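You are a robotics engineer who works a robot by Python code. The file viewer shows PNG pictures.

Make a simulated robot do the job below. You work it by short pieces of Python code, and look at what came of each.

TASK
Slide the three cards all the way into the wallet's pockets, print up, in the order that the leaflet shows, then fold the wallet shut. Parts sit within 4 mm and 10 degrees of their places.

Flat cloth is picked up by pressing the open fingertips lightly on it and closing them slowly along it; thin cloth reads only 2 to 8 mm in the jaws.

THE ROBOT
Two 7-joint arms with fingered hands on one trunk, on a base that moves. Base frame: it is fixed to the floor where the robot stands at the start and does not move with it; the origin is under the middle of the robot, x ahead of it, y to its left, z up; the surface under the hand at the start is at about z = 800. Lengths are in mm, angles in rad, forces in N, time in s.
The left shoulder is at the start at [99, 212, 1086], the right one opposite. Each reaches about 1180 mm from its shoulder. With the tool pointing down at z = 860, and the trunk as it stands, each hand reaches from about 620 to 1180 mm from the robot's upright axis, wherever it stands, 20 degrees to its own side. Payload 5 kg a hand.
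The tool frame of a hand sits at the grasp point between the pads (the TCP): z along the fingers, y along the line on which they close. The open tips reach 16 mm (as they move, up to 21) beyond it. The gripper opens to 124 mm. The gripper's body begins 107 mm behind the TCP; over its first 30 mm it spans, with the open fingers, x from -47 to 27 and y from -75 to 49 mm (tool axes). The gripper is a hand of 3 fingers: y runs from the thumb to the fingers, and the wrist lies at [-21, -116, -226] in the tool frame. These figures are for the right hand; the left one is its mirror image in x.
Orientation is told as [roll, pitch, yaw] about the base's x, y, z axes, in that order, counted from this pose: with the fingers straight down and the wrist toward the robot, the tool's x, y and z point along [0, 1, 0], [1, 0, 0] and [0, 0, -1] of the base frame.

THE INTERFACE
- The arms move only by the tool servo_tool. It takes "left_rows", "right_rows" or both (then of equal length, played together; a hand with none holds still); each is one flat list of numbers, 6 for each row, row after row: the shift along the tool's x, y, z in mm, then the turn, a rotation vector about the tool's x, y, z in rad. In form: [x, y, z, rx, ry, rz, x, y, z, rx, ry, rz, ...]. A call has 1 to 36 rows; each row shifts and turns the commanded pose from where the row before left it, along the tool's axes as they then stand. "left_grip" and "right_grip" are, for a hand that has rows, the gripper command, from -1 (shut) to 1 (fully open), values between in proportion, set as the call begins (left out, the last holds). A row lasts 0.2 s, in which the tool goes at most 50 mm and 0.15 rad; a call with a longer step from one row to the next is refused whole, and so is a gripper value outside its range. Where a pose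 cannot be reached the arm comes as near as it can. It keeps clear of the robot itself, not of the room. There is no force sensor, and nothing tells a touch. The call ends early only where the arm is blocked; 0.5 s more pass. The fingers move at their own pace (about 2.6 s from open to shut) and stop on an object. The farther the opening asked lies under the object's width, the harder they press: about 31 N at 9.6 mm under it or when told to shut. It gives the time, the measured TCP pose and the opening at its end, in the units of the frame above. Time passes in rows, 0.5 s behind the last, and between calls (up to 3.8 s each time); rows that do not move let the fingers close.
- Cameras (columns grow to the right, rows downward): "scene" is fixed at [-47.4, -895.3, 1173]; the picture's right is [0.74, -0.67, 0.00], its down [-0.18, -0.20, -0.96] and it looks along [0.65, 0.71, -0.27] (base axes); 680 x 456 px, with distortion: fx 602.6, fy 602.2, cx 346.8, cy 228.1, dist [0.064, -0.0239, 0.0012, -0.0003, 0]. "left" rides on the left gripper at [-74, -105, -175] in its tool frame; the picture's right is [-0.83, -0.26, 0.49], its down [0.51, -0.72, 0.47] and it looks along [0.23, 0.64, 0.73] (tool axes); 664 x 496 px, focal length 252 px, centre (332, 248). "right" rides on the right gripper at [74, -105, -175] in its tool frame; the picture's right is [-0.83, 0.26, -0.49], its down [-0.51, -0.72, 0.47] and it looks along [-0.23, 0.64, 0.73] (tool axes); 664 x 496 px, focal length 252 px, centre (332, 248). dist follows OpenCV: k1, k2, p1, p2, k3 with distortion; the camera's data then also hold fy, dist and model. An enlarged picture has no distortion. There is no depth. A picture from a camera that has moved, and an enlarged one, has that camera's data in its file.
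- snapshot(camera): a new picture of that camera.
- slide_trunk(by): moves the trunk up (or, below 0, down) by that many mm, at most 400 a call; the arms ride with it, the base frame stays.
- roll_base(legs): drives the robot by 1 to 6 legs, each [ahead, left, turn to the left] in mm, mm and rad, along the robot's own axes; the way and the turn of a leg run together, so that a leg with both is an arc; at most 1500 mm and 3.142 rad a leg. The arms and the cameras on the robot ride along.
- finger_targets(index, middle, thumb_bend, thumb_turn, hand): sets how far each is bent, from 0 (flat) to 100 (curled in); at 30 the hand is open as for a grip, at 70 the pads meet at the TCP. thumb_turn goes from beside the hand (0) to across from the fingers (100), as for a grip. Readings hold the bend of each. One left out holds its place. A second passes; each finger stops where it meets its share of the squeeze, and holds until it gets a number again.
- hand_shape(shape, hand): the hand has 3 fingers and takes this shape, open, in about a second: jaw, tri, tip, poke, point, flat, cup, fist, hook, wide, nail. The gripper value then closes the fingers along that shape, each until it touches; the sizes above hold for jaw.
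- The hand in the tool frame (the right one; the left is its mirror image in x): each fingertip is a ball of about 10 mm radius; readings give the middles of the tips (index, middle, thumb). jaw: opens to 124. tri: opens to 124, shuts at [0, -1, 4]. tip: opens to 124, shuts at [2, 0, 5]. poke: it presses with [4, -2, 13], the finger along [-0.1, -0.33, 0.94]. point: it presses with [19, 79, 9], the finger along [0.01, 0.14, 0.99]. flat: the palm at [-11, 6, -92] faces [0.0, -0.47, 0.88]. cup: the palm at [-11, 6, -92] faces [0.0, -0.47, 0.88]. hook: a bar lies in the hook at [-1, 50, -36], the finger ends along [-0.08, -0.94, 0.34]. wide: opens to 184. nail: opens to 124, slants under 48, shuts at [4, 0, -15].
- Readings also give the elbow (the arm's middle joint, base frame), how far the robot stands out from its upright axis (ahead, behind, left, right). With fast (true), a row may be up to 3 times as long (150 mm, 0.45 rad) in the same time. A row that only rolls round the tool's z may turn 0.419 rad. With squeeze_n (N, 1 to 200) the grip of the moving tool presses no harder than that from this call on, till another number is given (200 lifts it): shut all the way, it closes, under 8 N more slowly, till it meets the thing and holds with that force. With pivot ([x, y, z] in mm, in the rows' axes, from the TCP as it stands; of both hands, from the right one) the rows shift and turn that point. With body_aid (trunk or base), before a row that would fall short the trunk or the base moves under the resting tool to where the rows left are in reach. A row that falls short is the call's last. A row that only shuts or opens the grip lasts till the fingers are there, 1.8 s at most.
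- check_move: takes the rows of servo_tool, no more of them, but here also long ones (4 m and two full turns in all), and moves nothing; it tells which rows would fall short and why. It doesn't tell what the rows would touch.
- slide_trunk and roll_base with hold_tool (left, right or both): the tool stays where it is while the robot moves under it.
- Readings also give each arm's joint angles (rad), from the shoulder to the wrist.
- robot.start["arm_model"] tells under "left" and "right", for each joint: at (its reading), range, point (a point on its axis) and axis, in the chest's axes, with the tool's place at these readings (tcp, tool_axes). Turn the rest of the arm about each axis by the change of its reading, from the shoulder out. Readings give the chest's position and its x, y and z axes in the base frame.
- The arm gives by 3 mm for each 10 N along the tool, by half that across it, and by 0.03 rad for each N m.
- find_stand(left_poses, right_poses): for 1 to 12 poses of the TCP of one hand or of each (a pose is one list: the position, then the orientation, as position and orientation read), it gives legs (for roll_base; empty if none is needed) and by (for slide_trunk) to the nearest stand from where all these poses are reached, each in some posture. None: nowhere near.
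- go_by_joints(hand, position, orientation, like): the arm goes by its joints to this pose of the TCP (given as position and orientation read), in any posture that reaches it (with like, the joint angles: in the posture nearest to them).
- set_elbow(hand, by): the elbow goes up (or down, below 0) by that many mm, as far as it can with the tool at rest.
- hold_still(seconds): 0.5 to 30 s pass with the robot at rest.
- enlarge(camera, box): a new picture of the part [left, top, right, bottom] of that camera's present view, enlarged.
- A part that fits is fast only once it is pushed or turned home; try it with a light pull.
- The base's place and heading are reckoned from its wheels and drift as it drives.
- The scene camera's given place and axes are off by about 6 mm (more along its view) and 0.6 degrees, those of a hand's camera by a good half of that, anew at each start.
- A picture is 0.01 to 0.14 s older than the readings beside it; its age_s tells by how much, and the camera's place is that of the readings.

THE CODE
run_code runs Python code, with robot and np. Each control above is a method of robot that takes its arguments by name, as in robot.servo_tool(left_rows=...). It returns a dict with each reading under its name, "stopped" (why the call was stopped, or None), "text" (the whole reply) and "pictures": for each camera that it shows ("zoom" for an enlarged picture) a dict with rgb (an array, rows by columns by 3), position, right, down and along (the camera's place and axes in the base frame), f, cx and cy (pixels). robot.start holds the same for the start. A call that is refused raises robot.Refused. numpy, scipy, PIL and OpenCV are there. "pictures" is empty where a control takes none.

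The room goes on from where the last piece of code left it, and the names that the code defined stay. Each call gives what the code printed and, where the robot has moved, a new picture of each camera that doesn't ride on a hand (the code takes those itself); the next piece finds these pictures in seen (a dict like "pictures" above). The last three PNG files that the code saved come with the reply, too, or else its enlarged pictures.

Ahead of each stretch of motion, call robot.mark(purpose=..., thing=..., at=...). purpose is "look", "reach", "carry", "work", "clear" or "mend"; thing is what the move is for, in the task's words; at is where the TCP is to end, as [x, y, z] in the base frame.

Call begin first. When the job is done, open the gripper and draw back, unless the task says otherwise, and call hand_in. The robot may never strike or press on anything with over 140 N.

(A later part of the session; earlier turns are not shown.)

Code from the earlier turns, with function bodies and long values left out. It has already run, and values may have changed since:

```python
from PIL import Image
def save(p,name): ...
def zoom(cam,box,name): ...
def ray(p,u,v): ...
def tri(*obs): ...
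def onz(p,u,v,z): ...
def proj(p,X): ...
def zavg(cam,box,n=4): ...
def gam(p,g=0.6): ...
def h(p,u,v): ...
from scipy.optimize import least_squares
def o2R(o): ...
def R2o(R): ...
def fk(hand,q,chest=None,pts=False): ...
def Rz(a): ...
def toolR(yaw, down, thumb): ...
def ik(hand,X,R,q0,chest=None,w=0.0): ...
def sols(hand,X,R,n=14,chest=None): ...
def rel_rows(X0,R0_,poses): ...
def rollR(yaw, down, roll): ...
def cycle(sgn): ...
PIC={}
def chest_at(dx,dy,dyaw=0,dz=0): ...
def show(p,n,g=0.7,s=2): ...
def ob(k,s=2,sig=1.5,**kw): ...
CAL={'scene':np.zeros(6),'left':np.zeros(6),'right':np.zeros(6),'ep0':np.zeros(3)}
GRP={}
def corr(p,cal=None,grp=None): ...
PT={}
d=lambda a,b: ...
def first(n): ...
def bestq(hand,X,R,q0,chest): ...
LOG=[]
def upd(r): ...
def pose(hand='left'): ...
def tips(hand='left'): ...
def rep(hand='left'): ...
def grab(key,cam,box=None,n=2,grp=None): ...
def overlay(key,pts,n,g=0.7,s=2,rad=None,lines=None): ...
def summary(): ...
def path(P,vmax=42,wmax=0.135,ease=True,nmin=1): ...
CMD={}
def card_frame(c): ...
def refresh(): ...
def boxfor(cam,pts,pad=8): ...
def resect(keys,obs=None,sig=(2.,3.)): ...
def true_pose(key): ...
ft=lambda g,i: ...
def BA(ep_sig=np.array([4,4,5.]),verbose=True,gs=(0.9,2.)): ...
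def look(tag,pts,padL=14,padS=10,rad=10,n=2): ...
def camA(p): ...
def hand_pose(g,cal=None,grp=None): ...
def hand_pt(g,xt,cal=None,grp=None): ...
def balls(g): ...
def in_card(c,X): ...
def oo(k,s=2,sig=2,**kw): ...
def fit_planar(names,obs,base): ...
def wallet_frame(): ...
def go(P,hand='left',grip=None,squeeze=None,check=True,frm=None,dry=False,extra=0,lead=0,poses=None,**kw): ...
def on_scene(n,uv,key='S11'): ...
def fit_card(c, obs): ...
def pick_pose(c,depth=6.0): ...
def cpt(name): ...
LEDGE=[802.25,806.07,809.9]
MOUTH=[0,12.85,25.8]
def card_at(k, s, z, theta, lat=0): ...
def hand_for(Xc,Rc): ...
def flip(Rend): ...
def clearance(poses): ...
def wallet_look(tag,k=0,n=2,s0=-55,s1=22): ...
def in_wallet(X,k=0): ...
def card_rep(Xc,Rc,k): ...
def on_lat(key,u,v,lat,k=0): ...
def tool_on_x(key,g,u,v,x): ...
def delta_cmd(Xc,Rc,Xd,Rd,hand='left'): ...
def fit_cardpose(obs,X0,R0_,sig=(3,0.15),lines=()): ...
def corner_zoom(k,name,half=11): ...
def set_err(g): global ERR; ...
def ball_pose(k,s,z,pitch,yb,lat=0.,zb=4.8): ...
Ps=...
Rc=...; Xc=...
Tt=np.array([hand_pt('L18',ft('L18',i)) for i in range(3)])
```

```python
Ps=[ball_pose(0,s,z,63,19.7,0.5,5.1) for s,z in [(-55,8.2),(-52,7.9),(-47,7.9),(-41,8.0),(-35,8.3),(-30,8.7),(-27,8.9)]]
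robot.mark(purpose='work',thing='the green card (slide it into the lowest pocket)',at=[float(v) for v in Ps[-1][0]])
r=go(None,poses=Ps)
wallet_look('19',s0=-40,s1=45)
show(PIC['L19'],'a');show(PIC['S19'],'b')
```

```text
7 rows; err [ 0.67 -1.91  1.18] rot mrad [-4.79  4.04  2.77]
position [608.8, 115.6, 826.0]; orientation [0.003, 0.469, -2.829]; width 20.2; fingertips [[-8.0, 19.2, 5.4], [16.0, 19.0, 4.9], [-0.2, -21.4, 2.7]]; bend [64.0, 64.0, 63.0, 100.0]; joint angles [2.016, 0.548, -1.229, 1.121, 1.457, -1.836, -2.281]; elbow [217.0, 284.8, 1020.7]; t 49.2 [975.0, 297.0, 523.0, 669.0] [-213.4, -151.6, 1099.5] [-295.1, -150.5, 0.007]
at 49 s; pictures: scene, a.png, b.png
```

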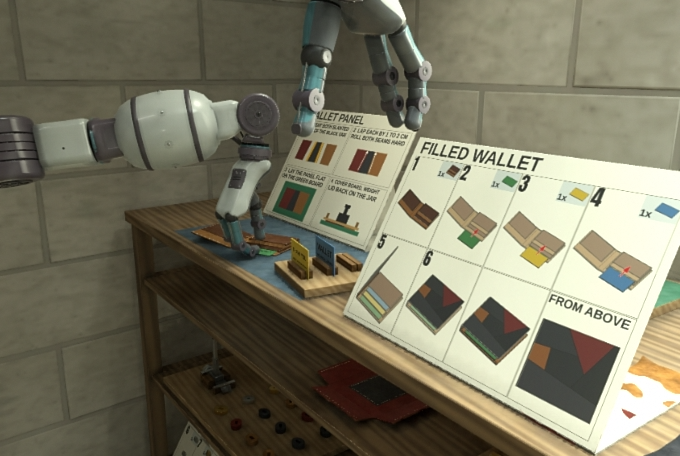

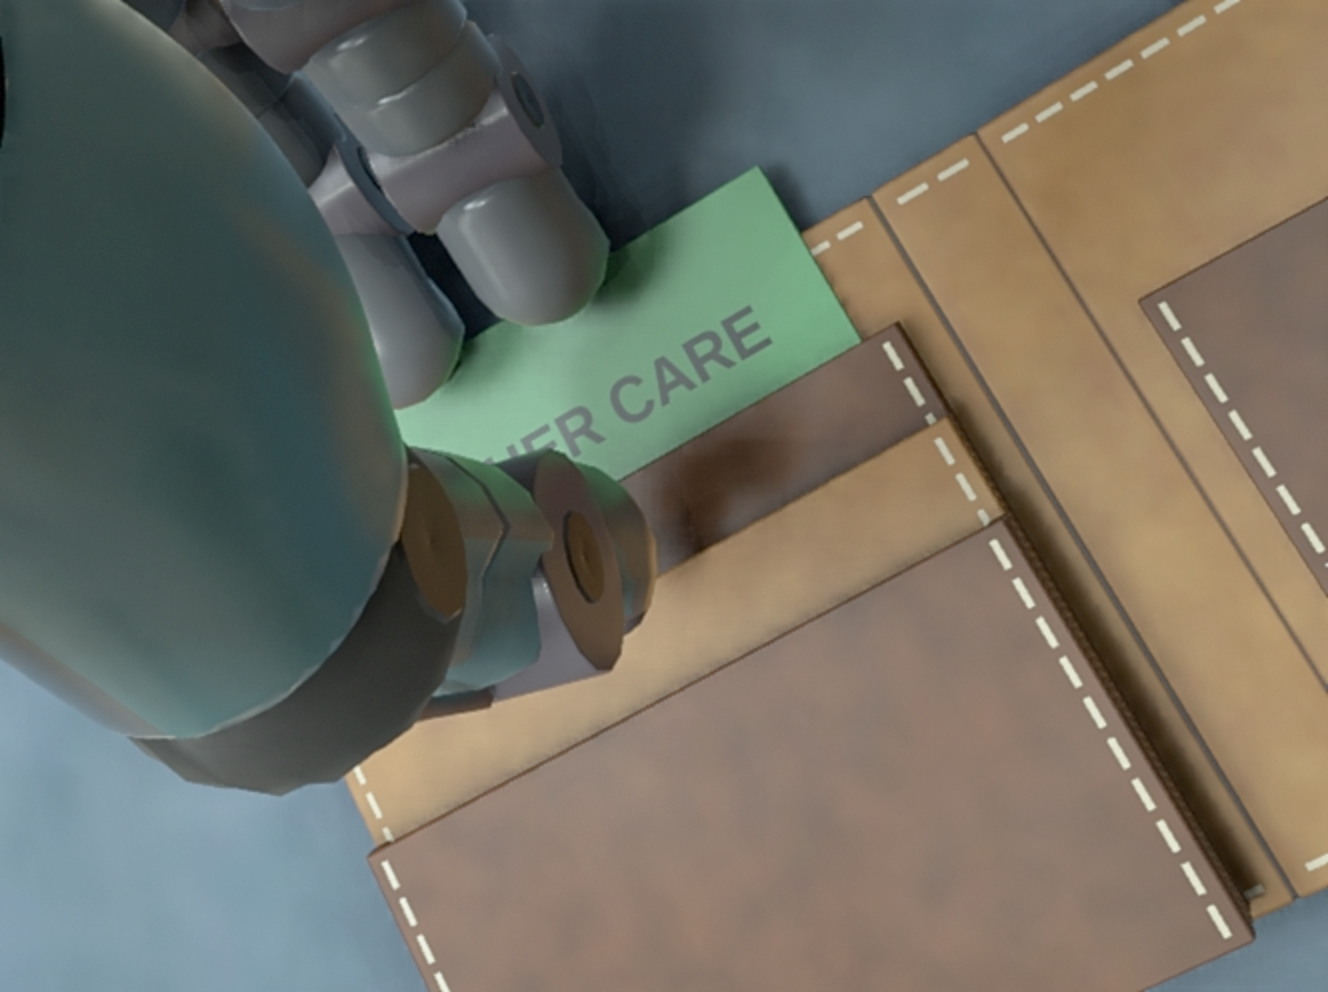

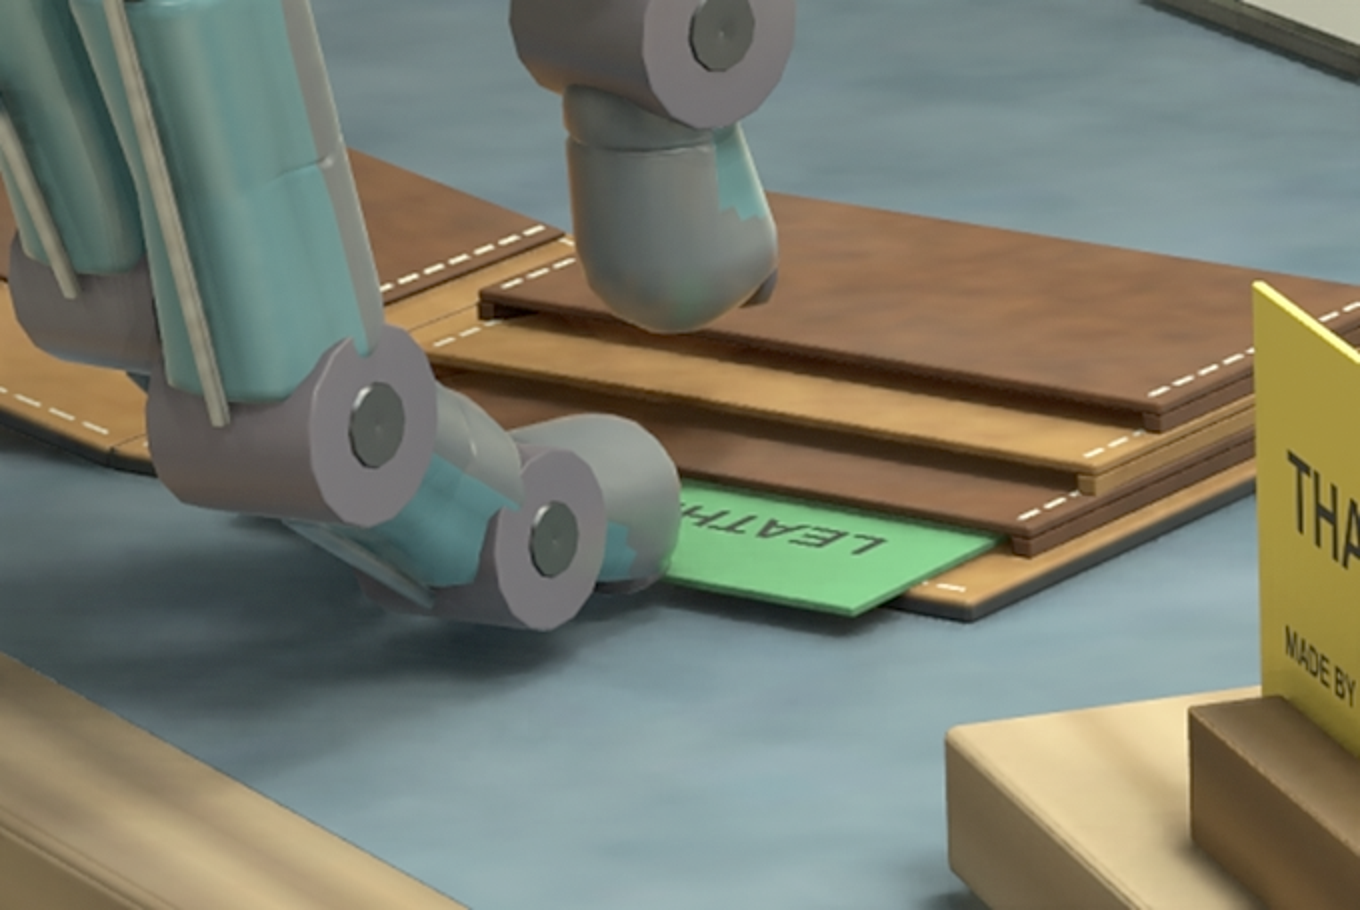

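```python
WN=[n for n in PT if n[:2] in('l_','m_','t_','b_','s_','c_','cp')]
print({n:proj(corr(PIC['S19']),PT[n]).round(1)*2 for n in('l_nR','b_nR','t_nR','t_nL')})
resect(None,oo('L19',l_nL=(898,322),m_nL=(948,417),t_nL=(1004,517),t_nR=(367,856),t_fL=(1254,938),b_nL=(870,196),s_nL=(976,132),cp_nR=(1139,300)),sig=(1.5,3))
set_err('L19')
Xc,Rc=fit_cardpose(oo('L19',TRp=(757,166))+oo('S19',sig=2,TLp=(854,609)),*card_at(0,27,0,0),lines=[('L19','TRp','BRp',861,341),('L19','TRp','TLp',478,334),('S19','TLp','TRp',668,574),('S19','TLp','BLp',995,538)],sig=(3,0.02))
card_rep(Xc,Rc,0);Tt=np.array([hand_pt('L19',ft('L19',i)) for i in range(3)]);print(in_wallet(Tt))
grab('Sz','scene',boxfor('scene',[Tt[1]-[0,0,4]],12),3,grp='S');overlay('Sz',Tt[:2],'a',rad=9.2,g=0.55)
```

```text
{'l_nR': array([1009. ,  539.6]), 'b_nR': array([945.4, 614.6]), 't_nR': array([1143.2,  414.2]), 't_nL': array([477.4, 293.8])}
resect [  0.5    0.44  -1.01   4.33  -0.87 -17.39] res 2.887460698530731
err [ 0.26 -1.32  0.12] [ -1.63   3.79 -12.65]
card fit res [-2.96  0.29 -2.75 -0.99 -0.22  3.55  1.09 -0.2 ]
corners (s,lat,z): lead left [[26.69 43.08  0.5 ]] lead right [[ 29.51 -42.17   1.02]] trail [[-27.08  41.29   0.2 ]] [[-24.26 -43.96   0.73]] theta -0.31195702955552224
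[[-29.28  11.46   9.18]
 [-29.74 -12.54   9.71]
 [  5.55   3.05  29.98]]
at 49 s; pictures: a.png
```

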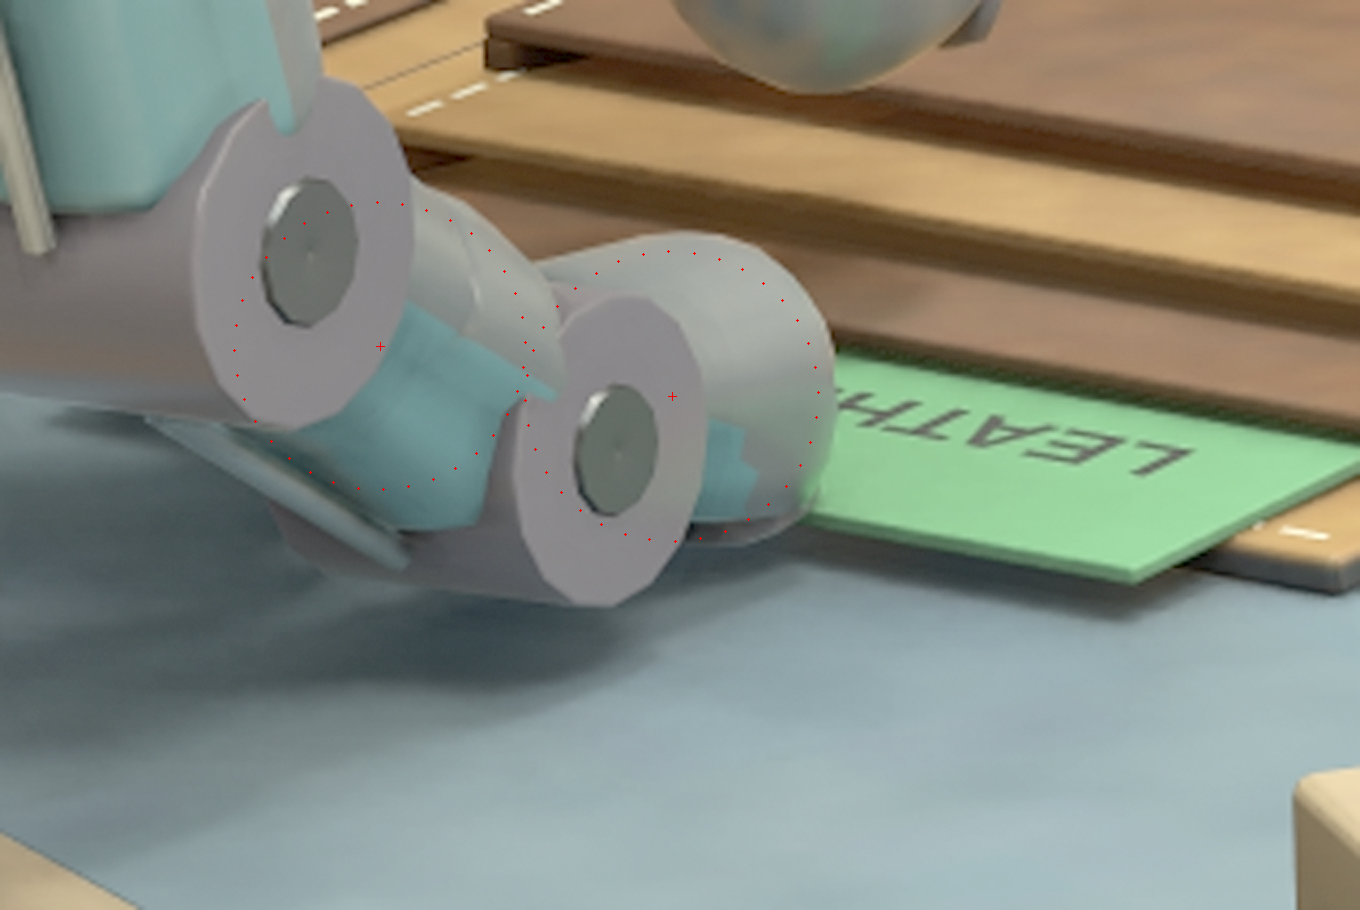

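```python
WB={n:PT[n].copy() for n in WN}
def fit_wallet(obs,g=None,prior=(0.8,1.5),g0=np.array([0.9,0.8,0.,2.4,-0.4,0.6])):
    c=(WB['l_nL']+WB['l_nR'])/2
    mv=lambda x,P:Rz(x[2])@(P-c)+c+[x[0],x[1],0]
    def f(x):
        gr=dict(GRP)
        if g: gr[g]=x[3:]
        r=[(proj(corr(PIC[k],CAL,gr),mv(x,WB[n]))-[u,v])/sg for k,n,u,v,sg in obs]
        return np.r_[np.concatenate(r),(x[3:6]-g0[:3])/prior[0],(x[6:]-g0[3:])/prior[1]]
    s=least_squares(f,np.zeros(9))
    if g: GRP[g]=s.x[3:]
    for n in WN: PT[n]=mv(s.x,WB[n])
    print('wallet shift',s.x[:3],'cam',s.x[3:],'res',np.abs(s.fun).max())
fit_wallet(oo('L19',l_nL=(898,322),m_nL=(948,417),t_nL=(1004,517),t_nR=(367,856),t_fL=(1254,938),b_nL=(870,196),s_nL=(976,132),cp_nR=(1139,300))+oo('S19',l_nR=(1030,531),b_nR=(969,608),t_nR=(1160,406),m_nR=(1095,468),t_nL=(479,291)),'L19')
set_err('L19')
Xc,Rc=fit_cardpose(oo('L19',TRp=(757,166))+oo('S19',sig=2,TLp=(854,609)),*card_at(0,27,0,0),lines=[('L19','TRp','BRp',861,341),('L19','TRp','TLp',478,334),('S19','TLp','TRp',668,574),('S19','TLp','BLp',995,538)],sig=(3,0.02))
card_rep(Xc,Rc,0);Tt=np.array([hand_pt('L19',ft('L19',i)) for i in range(3)]);print(in_wallet(Tt))
```

```text
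wallet shift [2.28 0.48 1.5 ] cam [ 1.16  0.82 -0.82  3.04 -0.28  0.96] res 1.9011356093019458
err [ 2.19 -1.05  0.41] [-2.97  4.33  5.69]
card fit res [-0.27 -0.32 -0.46 -0.63 -0.19  0.66  0.23 -0.52]
corners (s,lat,z): lead left [[26.91 42.43  1.29]] lead right [[ 27.02 -42.87   1.33]] trail [[-26.88  42.36   0.34]] [[-26.77 -42.94   0.38]] theta -1.0080375161341255
[[-29.54  11.85   9.47]
 [-30.18 -12.14  10.03]
 [  5.25   3.2   30.25]]
at 49 s; pictures: none, as the robot has not moved
```

```python
Ps=[ball_pose(0,s,z,63,19.1,-0.3,5.1) for s,z in [(-30,8.6),(-27.5,8.2),(-24,8.2),(-20.5,8.5),(-18,8.9),(-16.5,9.1)]]
r=go(None,poses=Ps)
wallet_look('20',s0=-35,s1=45)
show(PIC['L20'],'a');show(PIC['S20'],'b')
print({n:proj(corr(PIC['S20']),PT[n]).round(1)*2 for n in('l_nR','b_nR','t_nR','t_nL')})
```

```text
6 rows; err [-0.77 -1.83  1.15] rot mrad [-2.06  1.73  1.12]
position [619.9, 120.0, 825.3]; orientation [0.0, 0.474, -2.807]; width 21.0; fingertips [[-8.9, 20.7, 5.2], [15.1, 19.1, 5.1], [-0.2, -21.4, 2.7]]; bend [63.0, 64.0, 63.0, 100.0]; joint angles [2.025, 0.525, -1.229, 1.061, 1.443, -1.831, -2.297]; elbow [222.3, 270.9, 1026.9]; t 50.7 [986.0, 297.0, 513.0, 669.0] [-213.9, -151.7, 1099.6] [-295.1, -150.5, 0.007]
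{'l_nR': array([1011.,  555.]), 'b_nR': array([949.8, 631.8]), 't_nR': array([1142.8,  426. ]), 't_nL': array([448. , 308.4])}
at 51 s; pictures: scene, a.png, b.png
```

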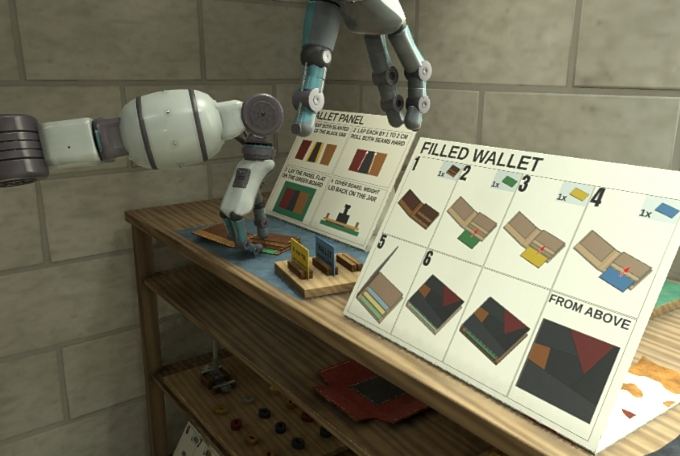

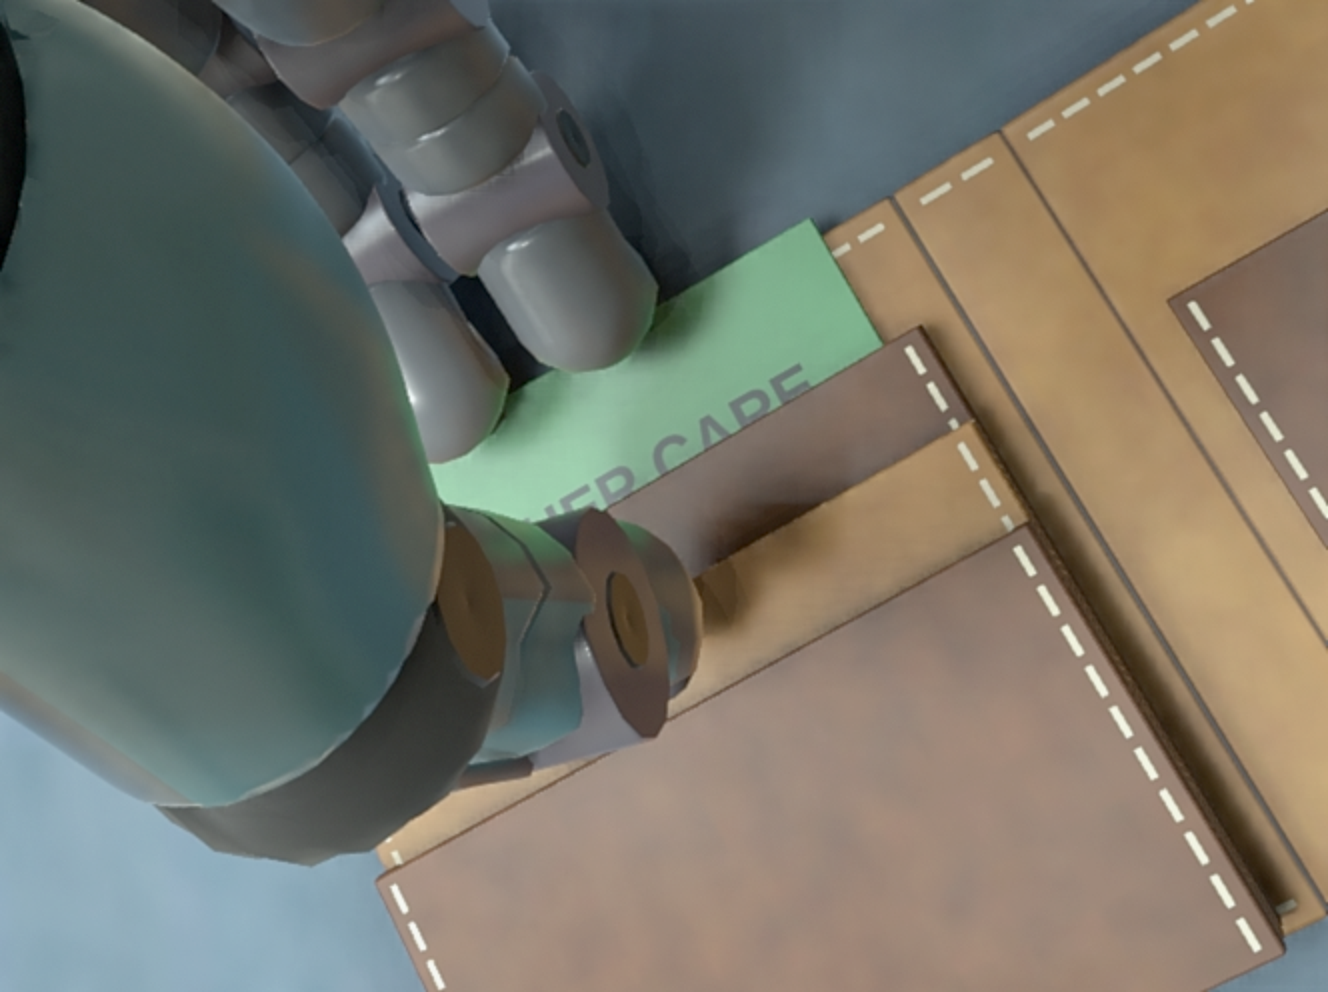

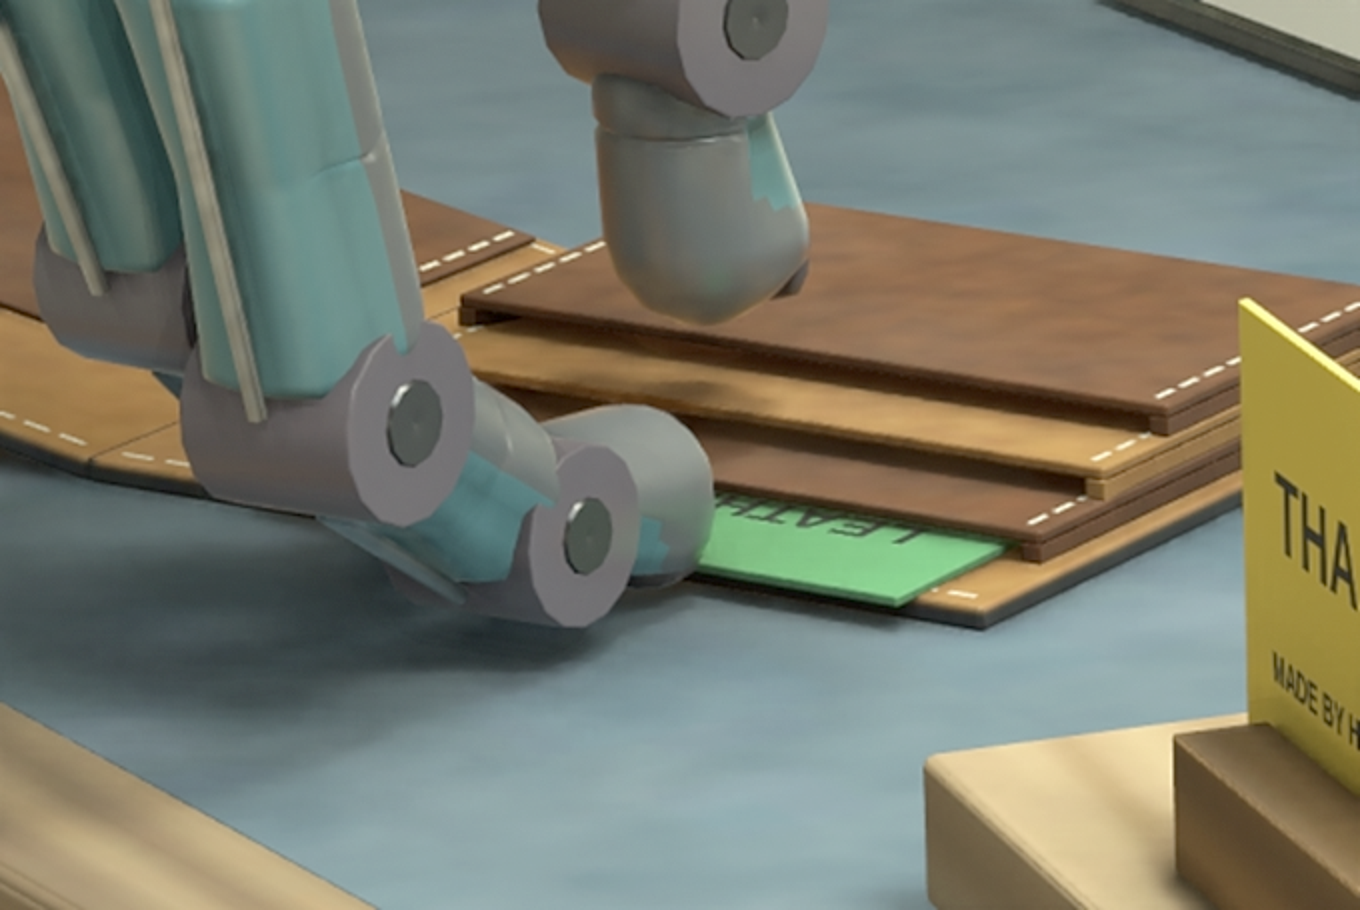

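```python
fit_wallet(oo('L20',l_nL=(920,326),m_nL=(973,420),t_nL=(1029,523),t_nR=(375,882),t_fL=(1285,952),b_nL=(892,197),s_nL=(1000,130),cp_nR=(1168,299))+oo('S20',l_nR=(1040,537),b_nR=(983,616),t_nR=(1167,408),m_nR=(1103,472),t_nL=(460,296)),'L20')
set_err('L20')
Xc,Rc=fit_cardpose(oo('L20',TRp=(810,218))+oo('S20',sig=2,TLp=(897,599)),*card_at(0,34,0,0),lines=[('L20','TRp','BRp',884,345),('L20','TRp','TLp',530,380),('S20','TLp','TRp',700,563),('S20','TLp','BLp',1005,544)],sig=(3,0.02))
card_rep(Xc,Rc,0);Tt=np.array([hand_pt('L20',ft('L20',i)) for i in range(3)]);print(in_wallet(Tt))
grab('Sz','scene',boxfor('scene',[Tt[1]-[0,0,4]],12),3,grp='S');overlay('Sz',Tt[:2],'a',rad=9.2,g=0.55)
```

```text
wallet shift [7.44 3.38 2.92] cam [ 0.08  0.81 -0.78  3.19  0.63  0.7 ] res 2.097603608801819
err [ 1.18 -0.22  0.24] [-1.69  2.76  1.57]
card fit res [-0.44 -0.58 -0.58 -0.67 -0.31  1.07  0.31 -0.48]
corners (s,lat,z): lead left [[34.84 42.01  1.08]] lead right [[ 33.6  -43.28   1.1 ]] trail [[-18.95  42.79   0.43]] [[-20.19 -42.5    0.46]] theta -0.6856369249146789
[[-24.    13.08   8.09]
 [-23.32 -10.95   8.89]
 [ 12.06   3.32  29.5 ]]
at 51 s; pictures: a.png
```

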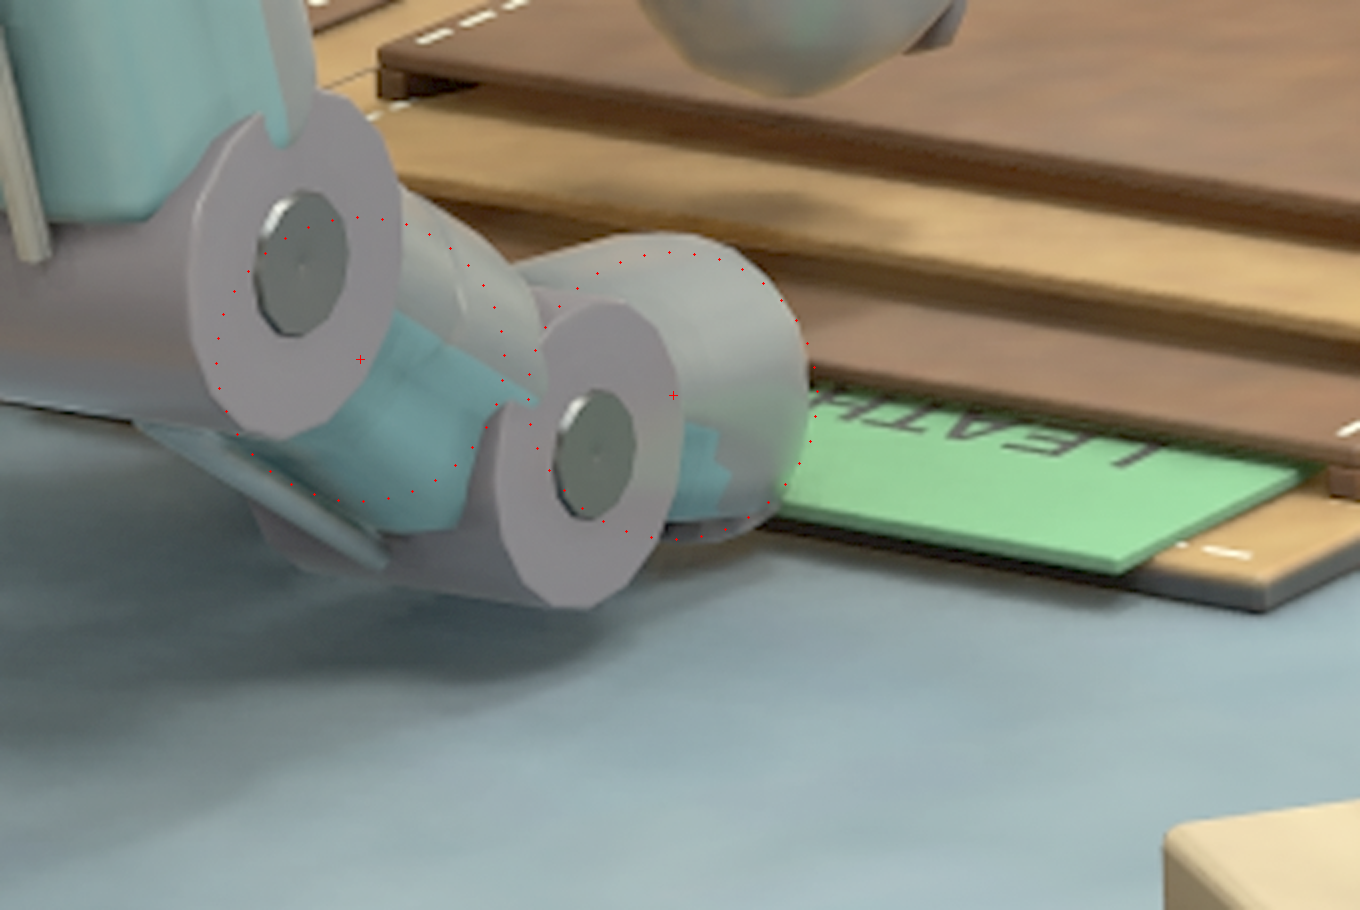

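```python
p=grab('Sz','scene',boxfor('scene',[Tt[1]-[0,0,8]],10),8,grp='S')
c=proj(corr(p),Tt[1]-[0,0,8]).astype(int)
a=gam(p,0.45)[c[1]-70:c[1]+60,c[0]-90:c[0]+130]
Image.fromarray(a).resize((1320,780),Image.BICUBIC).save('a.png')
p=grab('Lz','left',boxfor('left',[Tt[0]-[0,0,6],Tt[1]-[0,0,6]],14),4,grp='L20');show(p,'b',0.5)
```

```text
at 51 s; pictures: a.png, b.png
```

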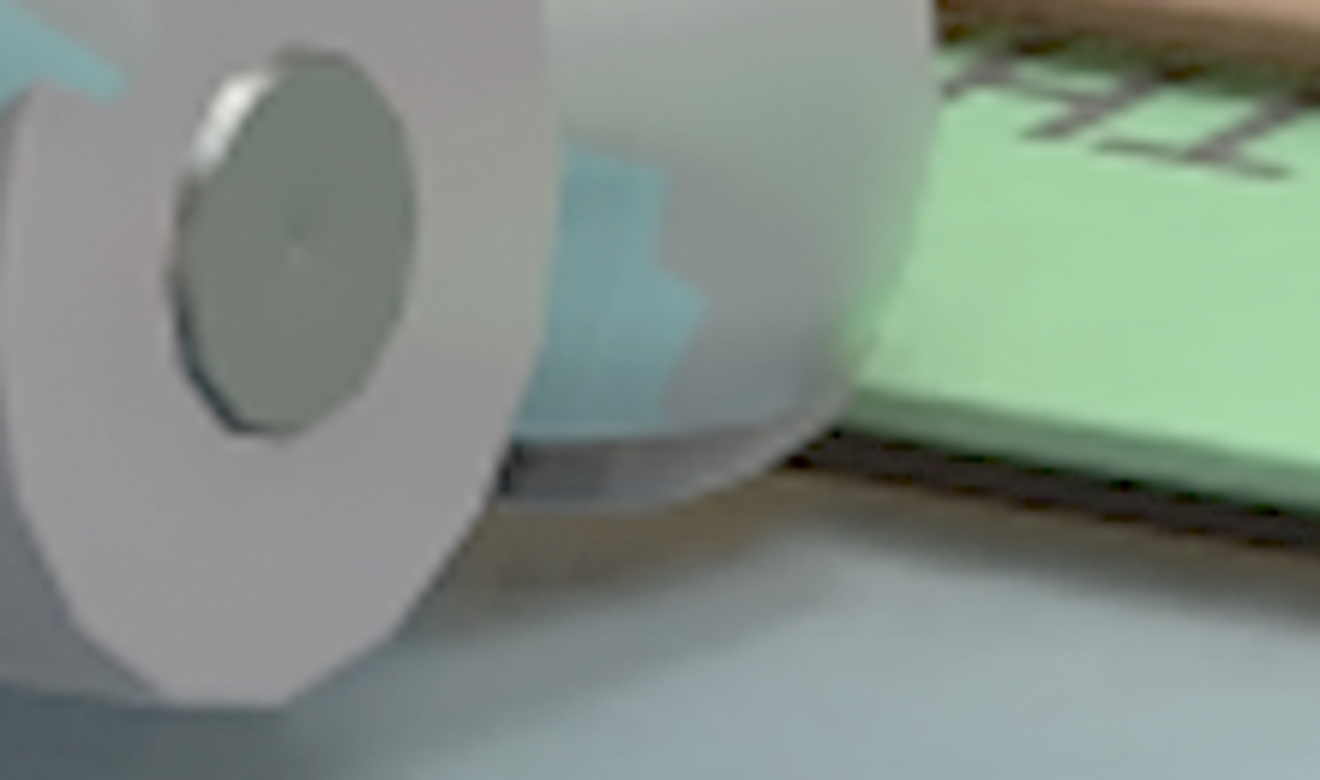

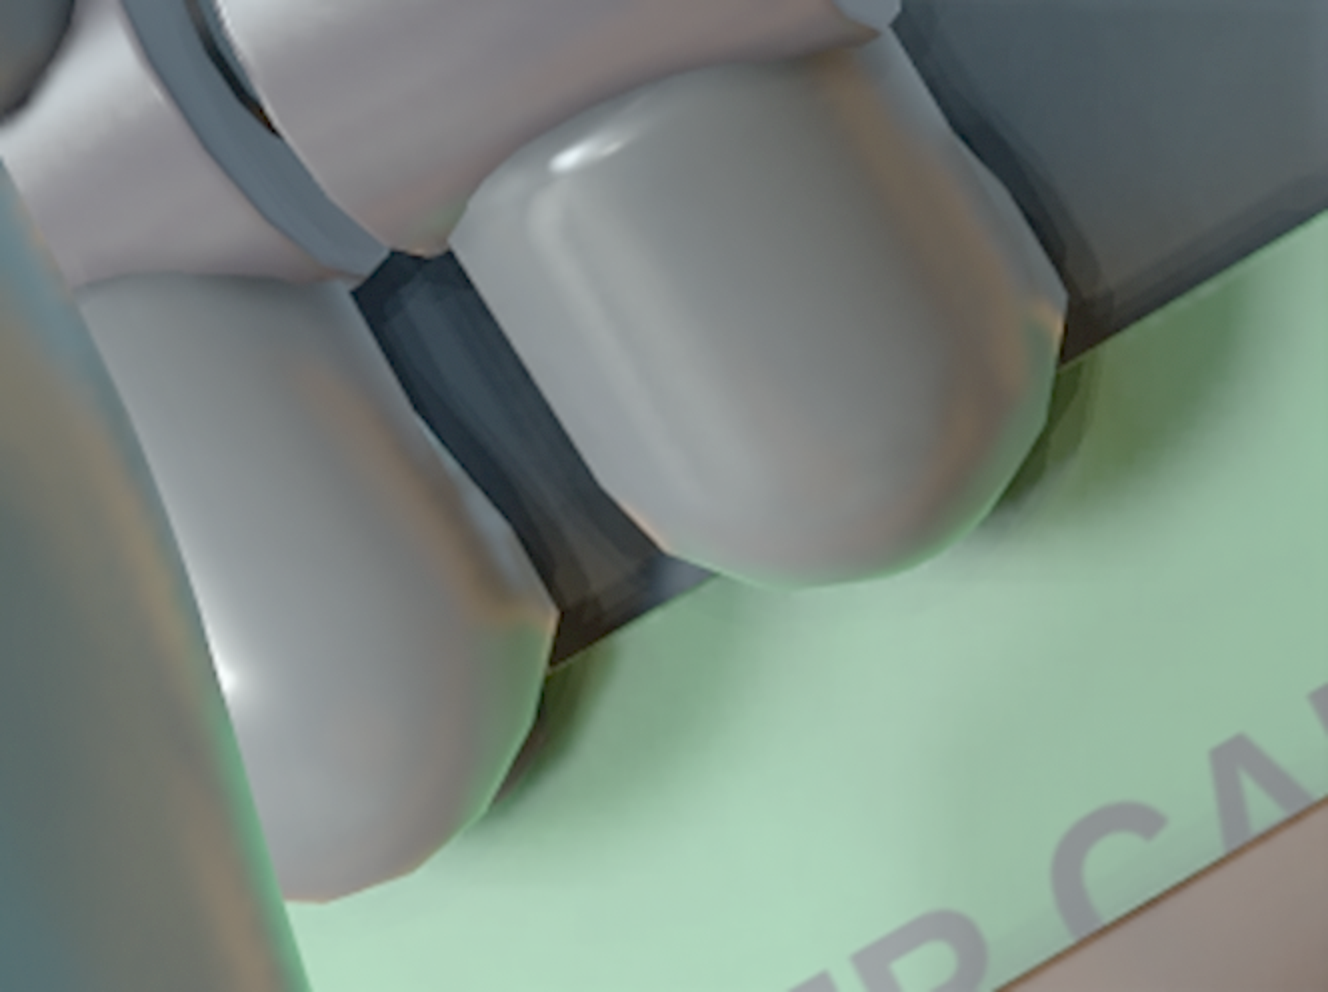

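```python
def thumb_pose(k,s,z,pitch,tt,lat=0.):
    o,f,e,wy=wallet_frame();P=o+f*(MOUTH[k]+s)+e*lat;P[2]=LEDGE[k]+z
    R=rollR(wy,pitch,-180);return P-R@np.array(tt)-ERR[0],ERR[1].T@R
P0=ball_pose(0,-31,10.5,63,19.5,0.5,5.1)
P1=thumb_pose(0,-35,30,73,[0,-21,3.3])
print(robot.check_move(left_rows=rel_rows(*CMD['left'],[P0,P1,thumb_pose(0,-35,10,73,[0,-15,3.3]),thumb_pose(0,-10,10,73,[0,-15,3.3]),thumb_pose(2,-10,10,73,[0,-15,3.3])]))['text'])
robot.mark(purpose='reach',thing="the green card's free edge",at=[float(v) for v in P1[0]])
r=go([P0,P1],vmax=14,wmax=0.07)
if r:
    r=upd(robot.finger_targets(index=92,middle=92,hand='left'));rep()
    wallet_look('21',s0=-60,s1=40)
    show(PIC['L21'],'a');show(PIC['S21'],'b')
```

```text
every row is in reach
left fingertips at the last pose, as now bent (base frame): [[611.0, 123.0, 808.0], [621.0, 101.0, 808.0], [650.0, 128.0, 822.0]]
6 rows; err [ 0.32 -0.83  1.38] rot mrad [-1.95 -1.93 -0.32]
position [577.6, 100.5, 830.4]; orientation [0.002, 0.301, -2.779]; width 21.1; fingertips [[-7.4, 18.6, 5.8], [16.2, 19.8, 5.5], [-0.2, -21.4, 2.7]]; bend [64.0, 63.0, 63.0, 100.0]; joint angles [2.065, 0.539, -1.307, 1.079, 1.651, -1.897, -2.213]; elbow [222.8, 279.7, 1036.4]; t 52.4 [988.0, 297.0, 516.0, 669.0] [-216.4, -150.7, 1097.7] [-295.2, -150.5, 0.007]
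position [577.7, 100.6, 830.7]; orientation [0.002, 0.301, -2.779]; width 12.8; fingertips [[-10.2, 4.9, -0.7], [15.4, 6.7, -1.2], [-0.2, -21.4, 2.7]]; bend [73.0, 72.0, 63.0, 100.0]; joint angles [2.065, 0.538, -1.307, 1.077, 1.651, -1.899, -2.213]; elbow [222.8, 279.7, 1036.4]; t 53.6 [988.0, 297.0, 516.0, 669.0] [-216.4, -150.8, 1097.7] [-295.1, -150.5, 0.007]
at 54 s; pictures: scene, a.png, b.png
```

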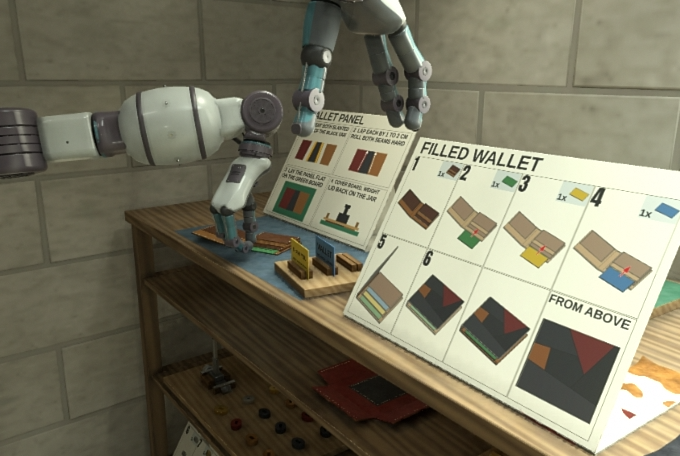

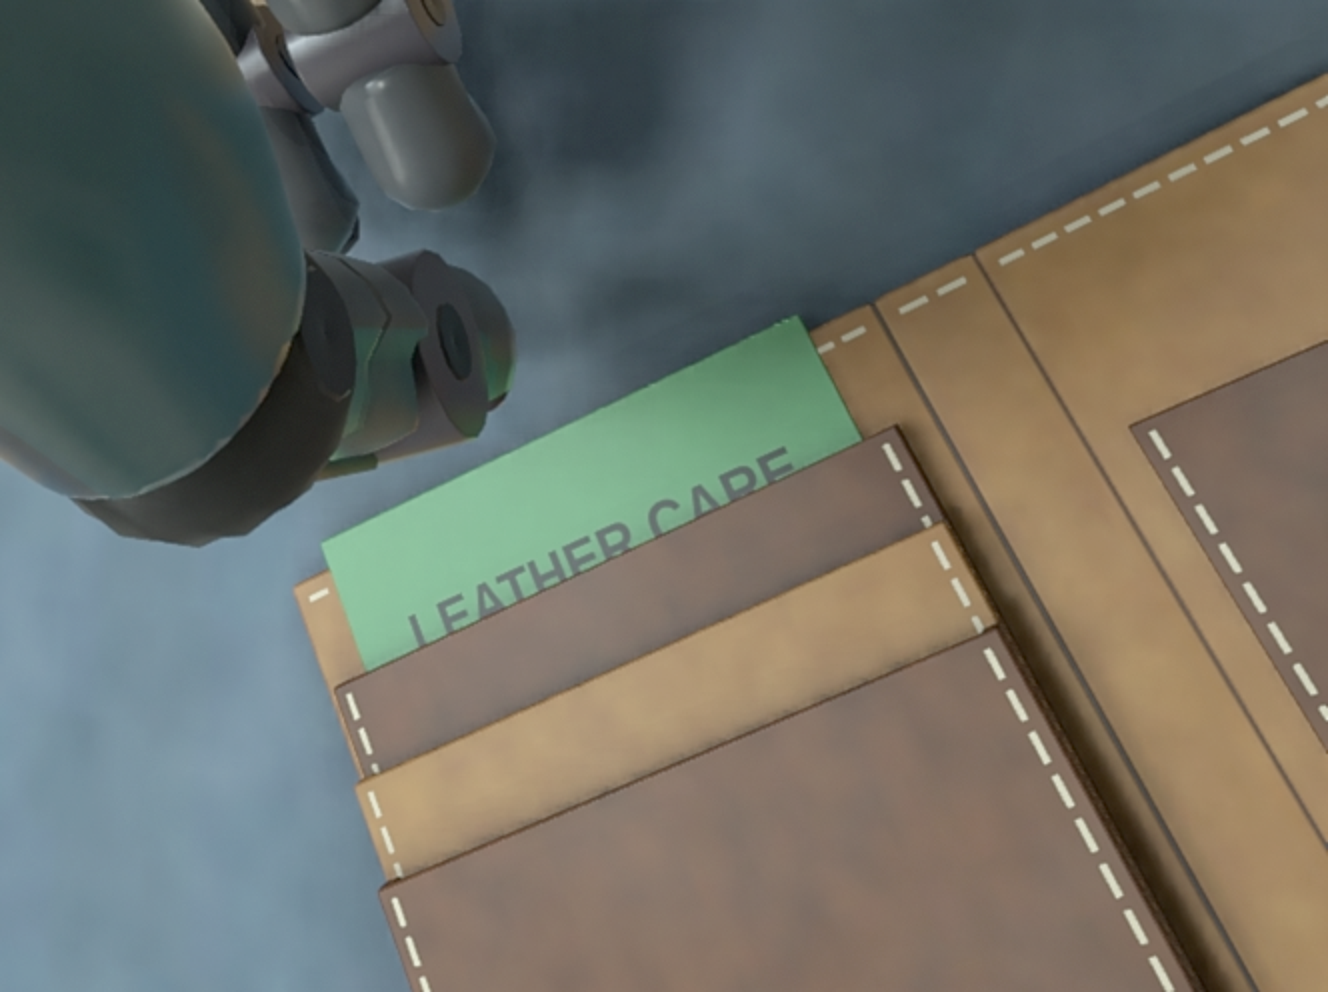

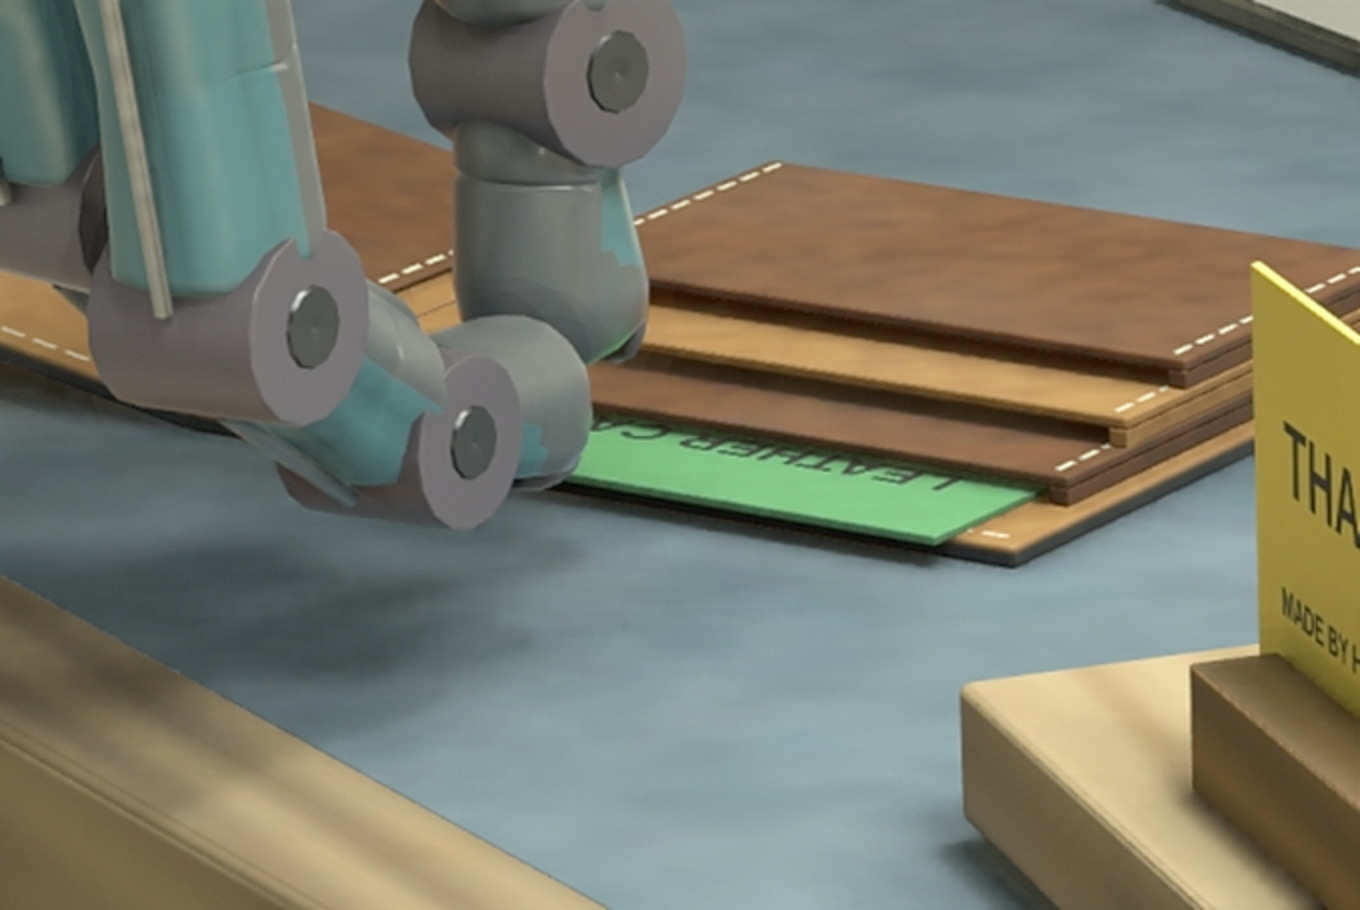

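```python
print(LOG[-1]['text'][:400])
r=upd(robot.finger_targets(index=85,middle=85,hand='left'));rep()
wallet_look('22',s0=-60,s1=40)
show(PIC['L22'],'a');show(PIC['S22'],'b')
```

```text
time_s: 53.6
left_position: [577.7, 100.6, 830.7]
left_orientation: [0.002, 0.301, -2.779]
left_width: 12.8
left_shape: fingers
left_bend: [73.0, 72.0, 63.0, 100.0]
left_fingertips: [[-10.2, 4.9, -0.7], [15.4, 6.7, -1.2], [-0.2, -21.4, 2.7]]
left_joint angles: [2.065, 0.538, -1.307, 1.077, 1.651, -1.899, -2.213]
left_elbow: [222.8, 279.7, 1036.4]
right_position: [399.7, -419.1, 1116.0]
right_orien
position [577.8, 100.6, 830.7]; orientation [0.002, 0.301, -2.779]; width 5.8; fingertips [[-8.0, -8.5, -9.5], [13.9, -8.7, -11.8], [0.1, -22.0, 4.0]]; bend [77.0, 77.0, 63.0, 100.0]; joint angles [2.065, 0.538, -1.307, 1.077, 1.651, -1.899, -2.213]; elbow [222.8, 279.7, 1036.4]; t 54.9 [988.0, 297.0, 516.0, 669.0] [-216.4, -150.8, 1097.7] [-295.1, -150.5, 0.007]
at 55 s; pictures: scene, a.png, b.png
```

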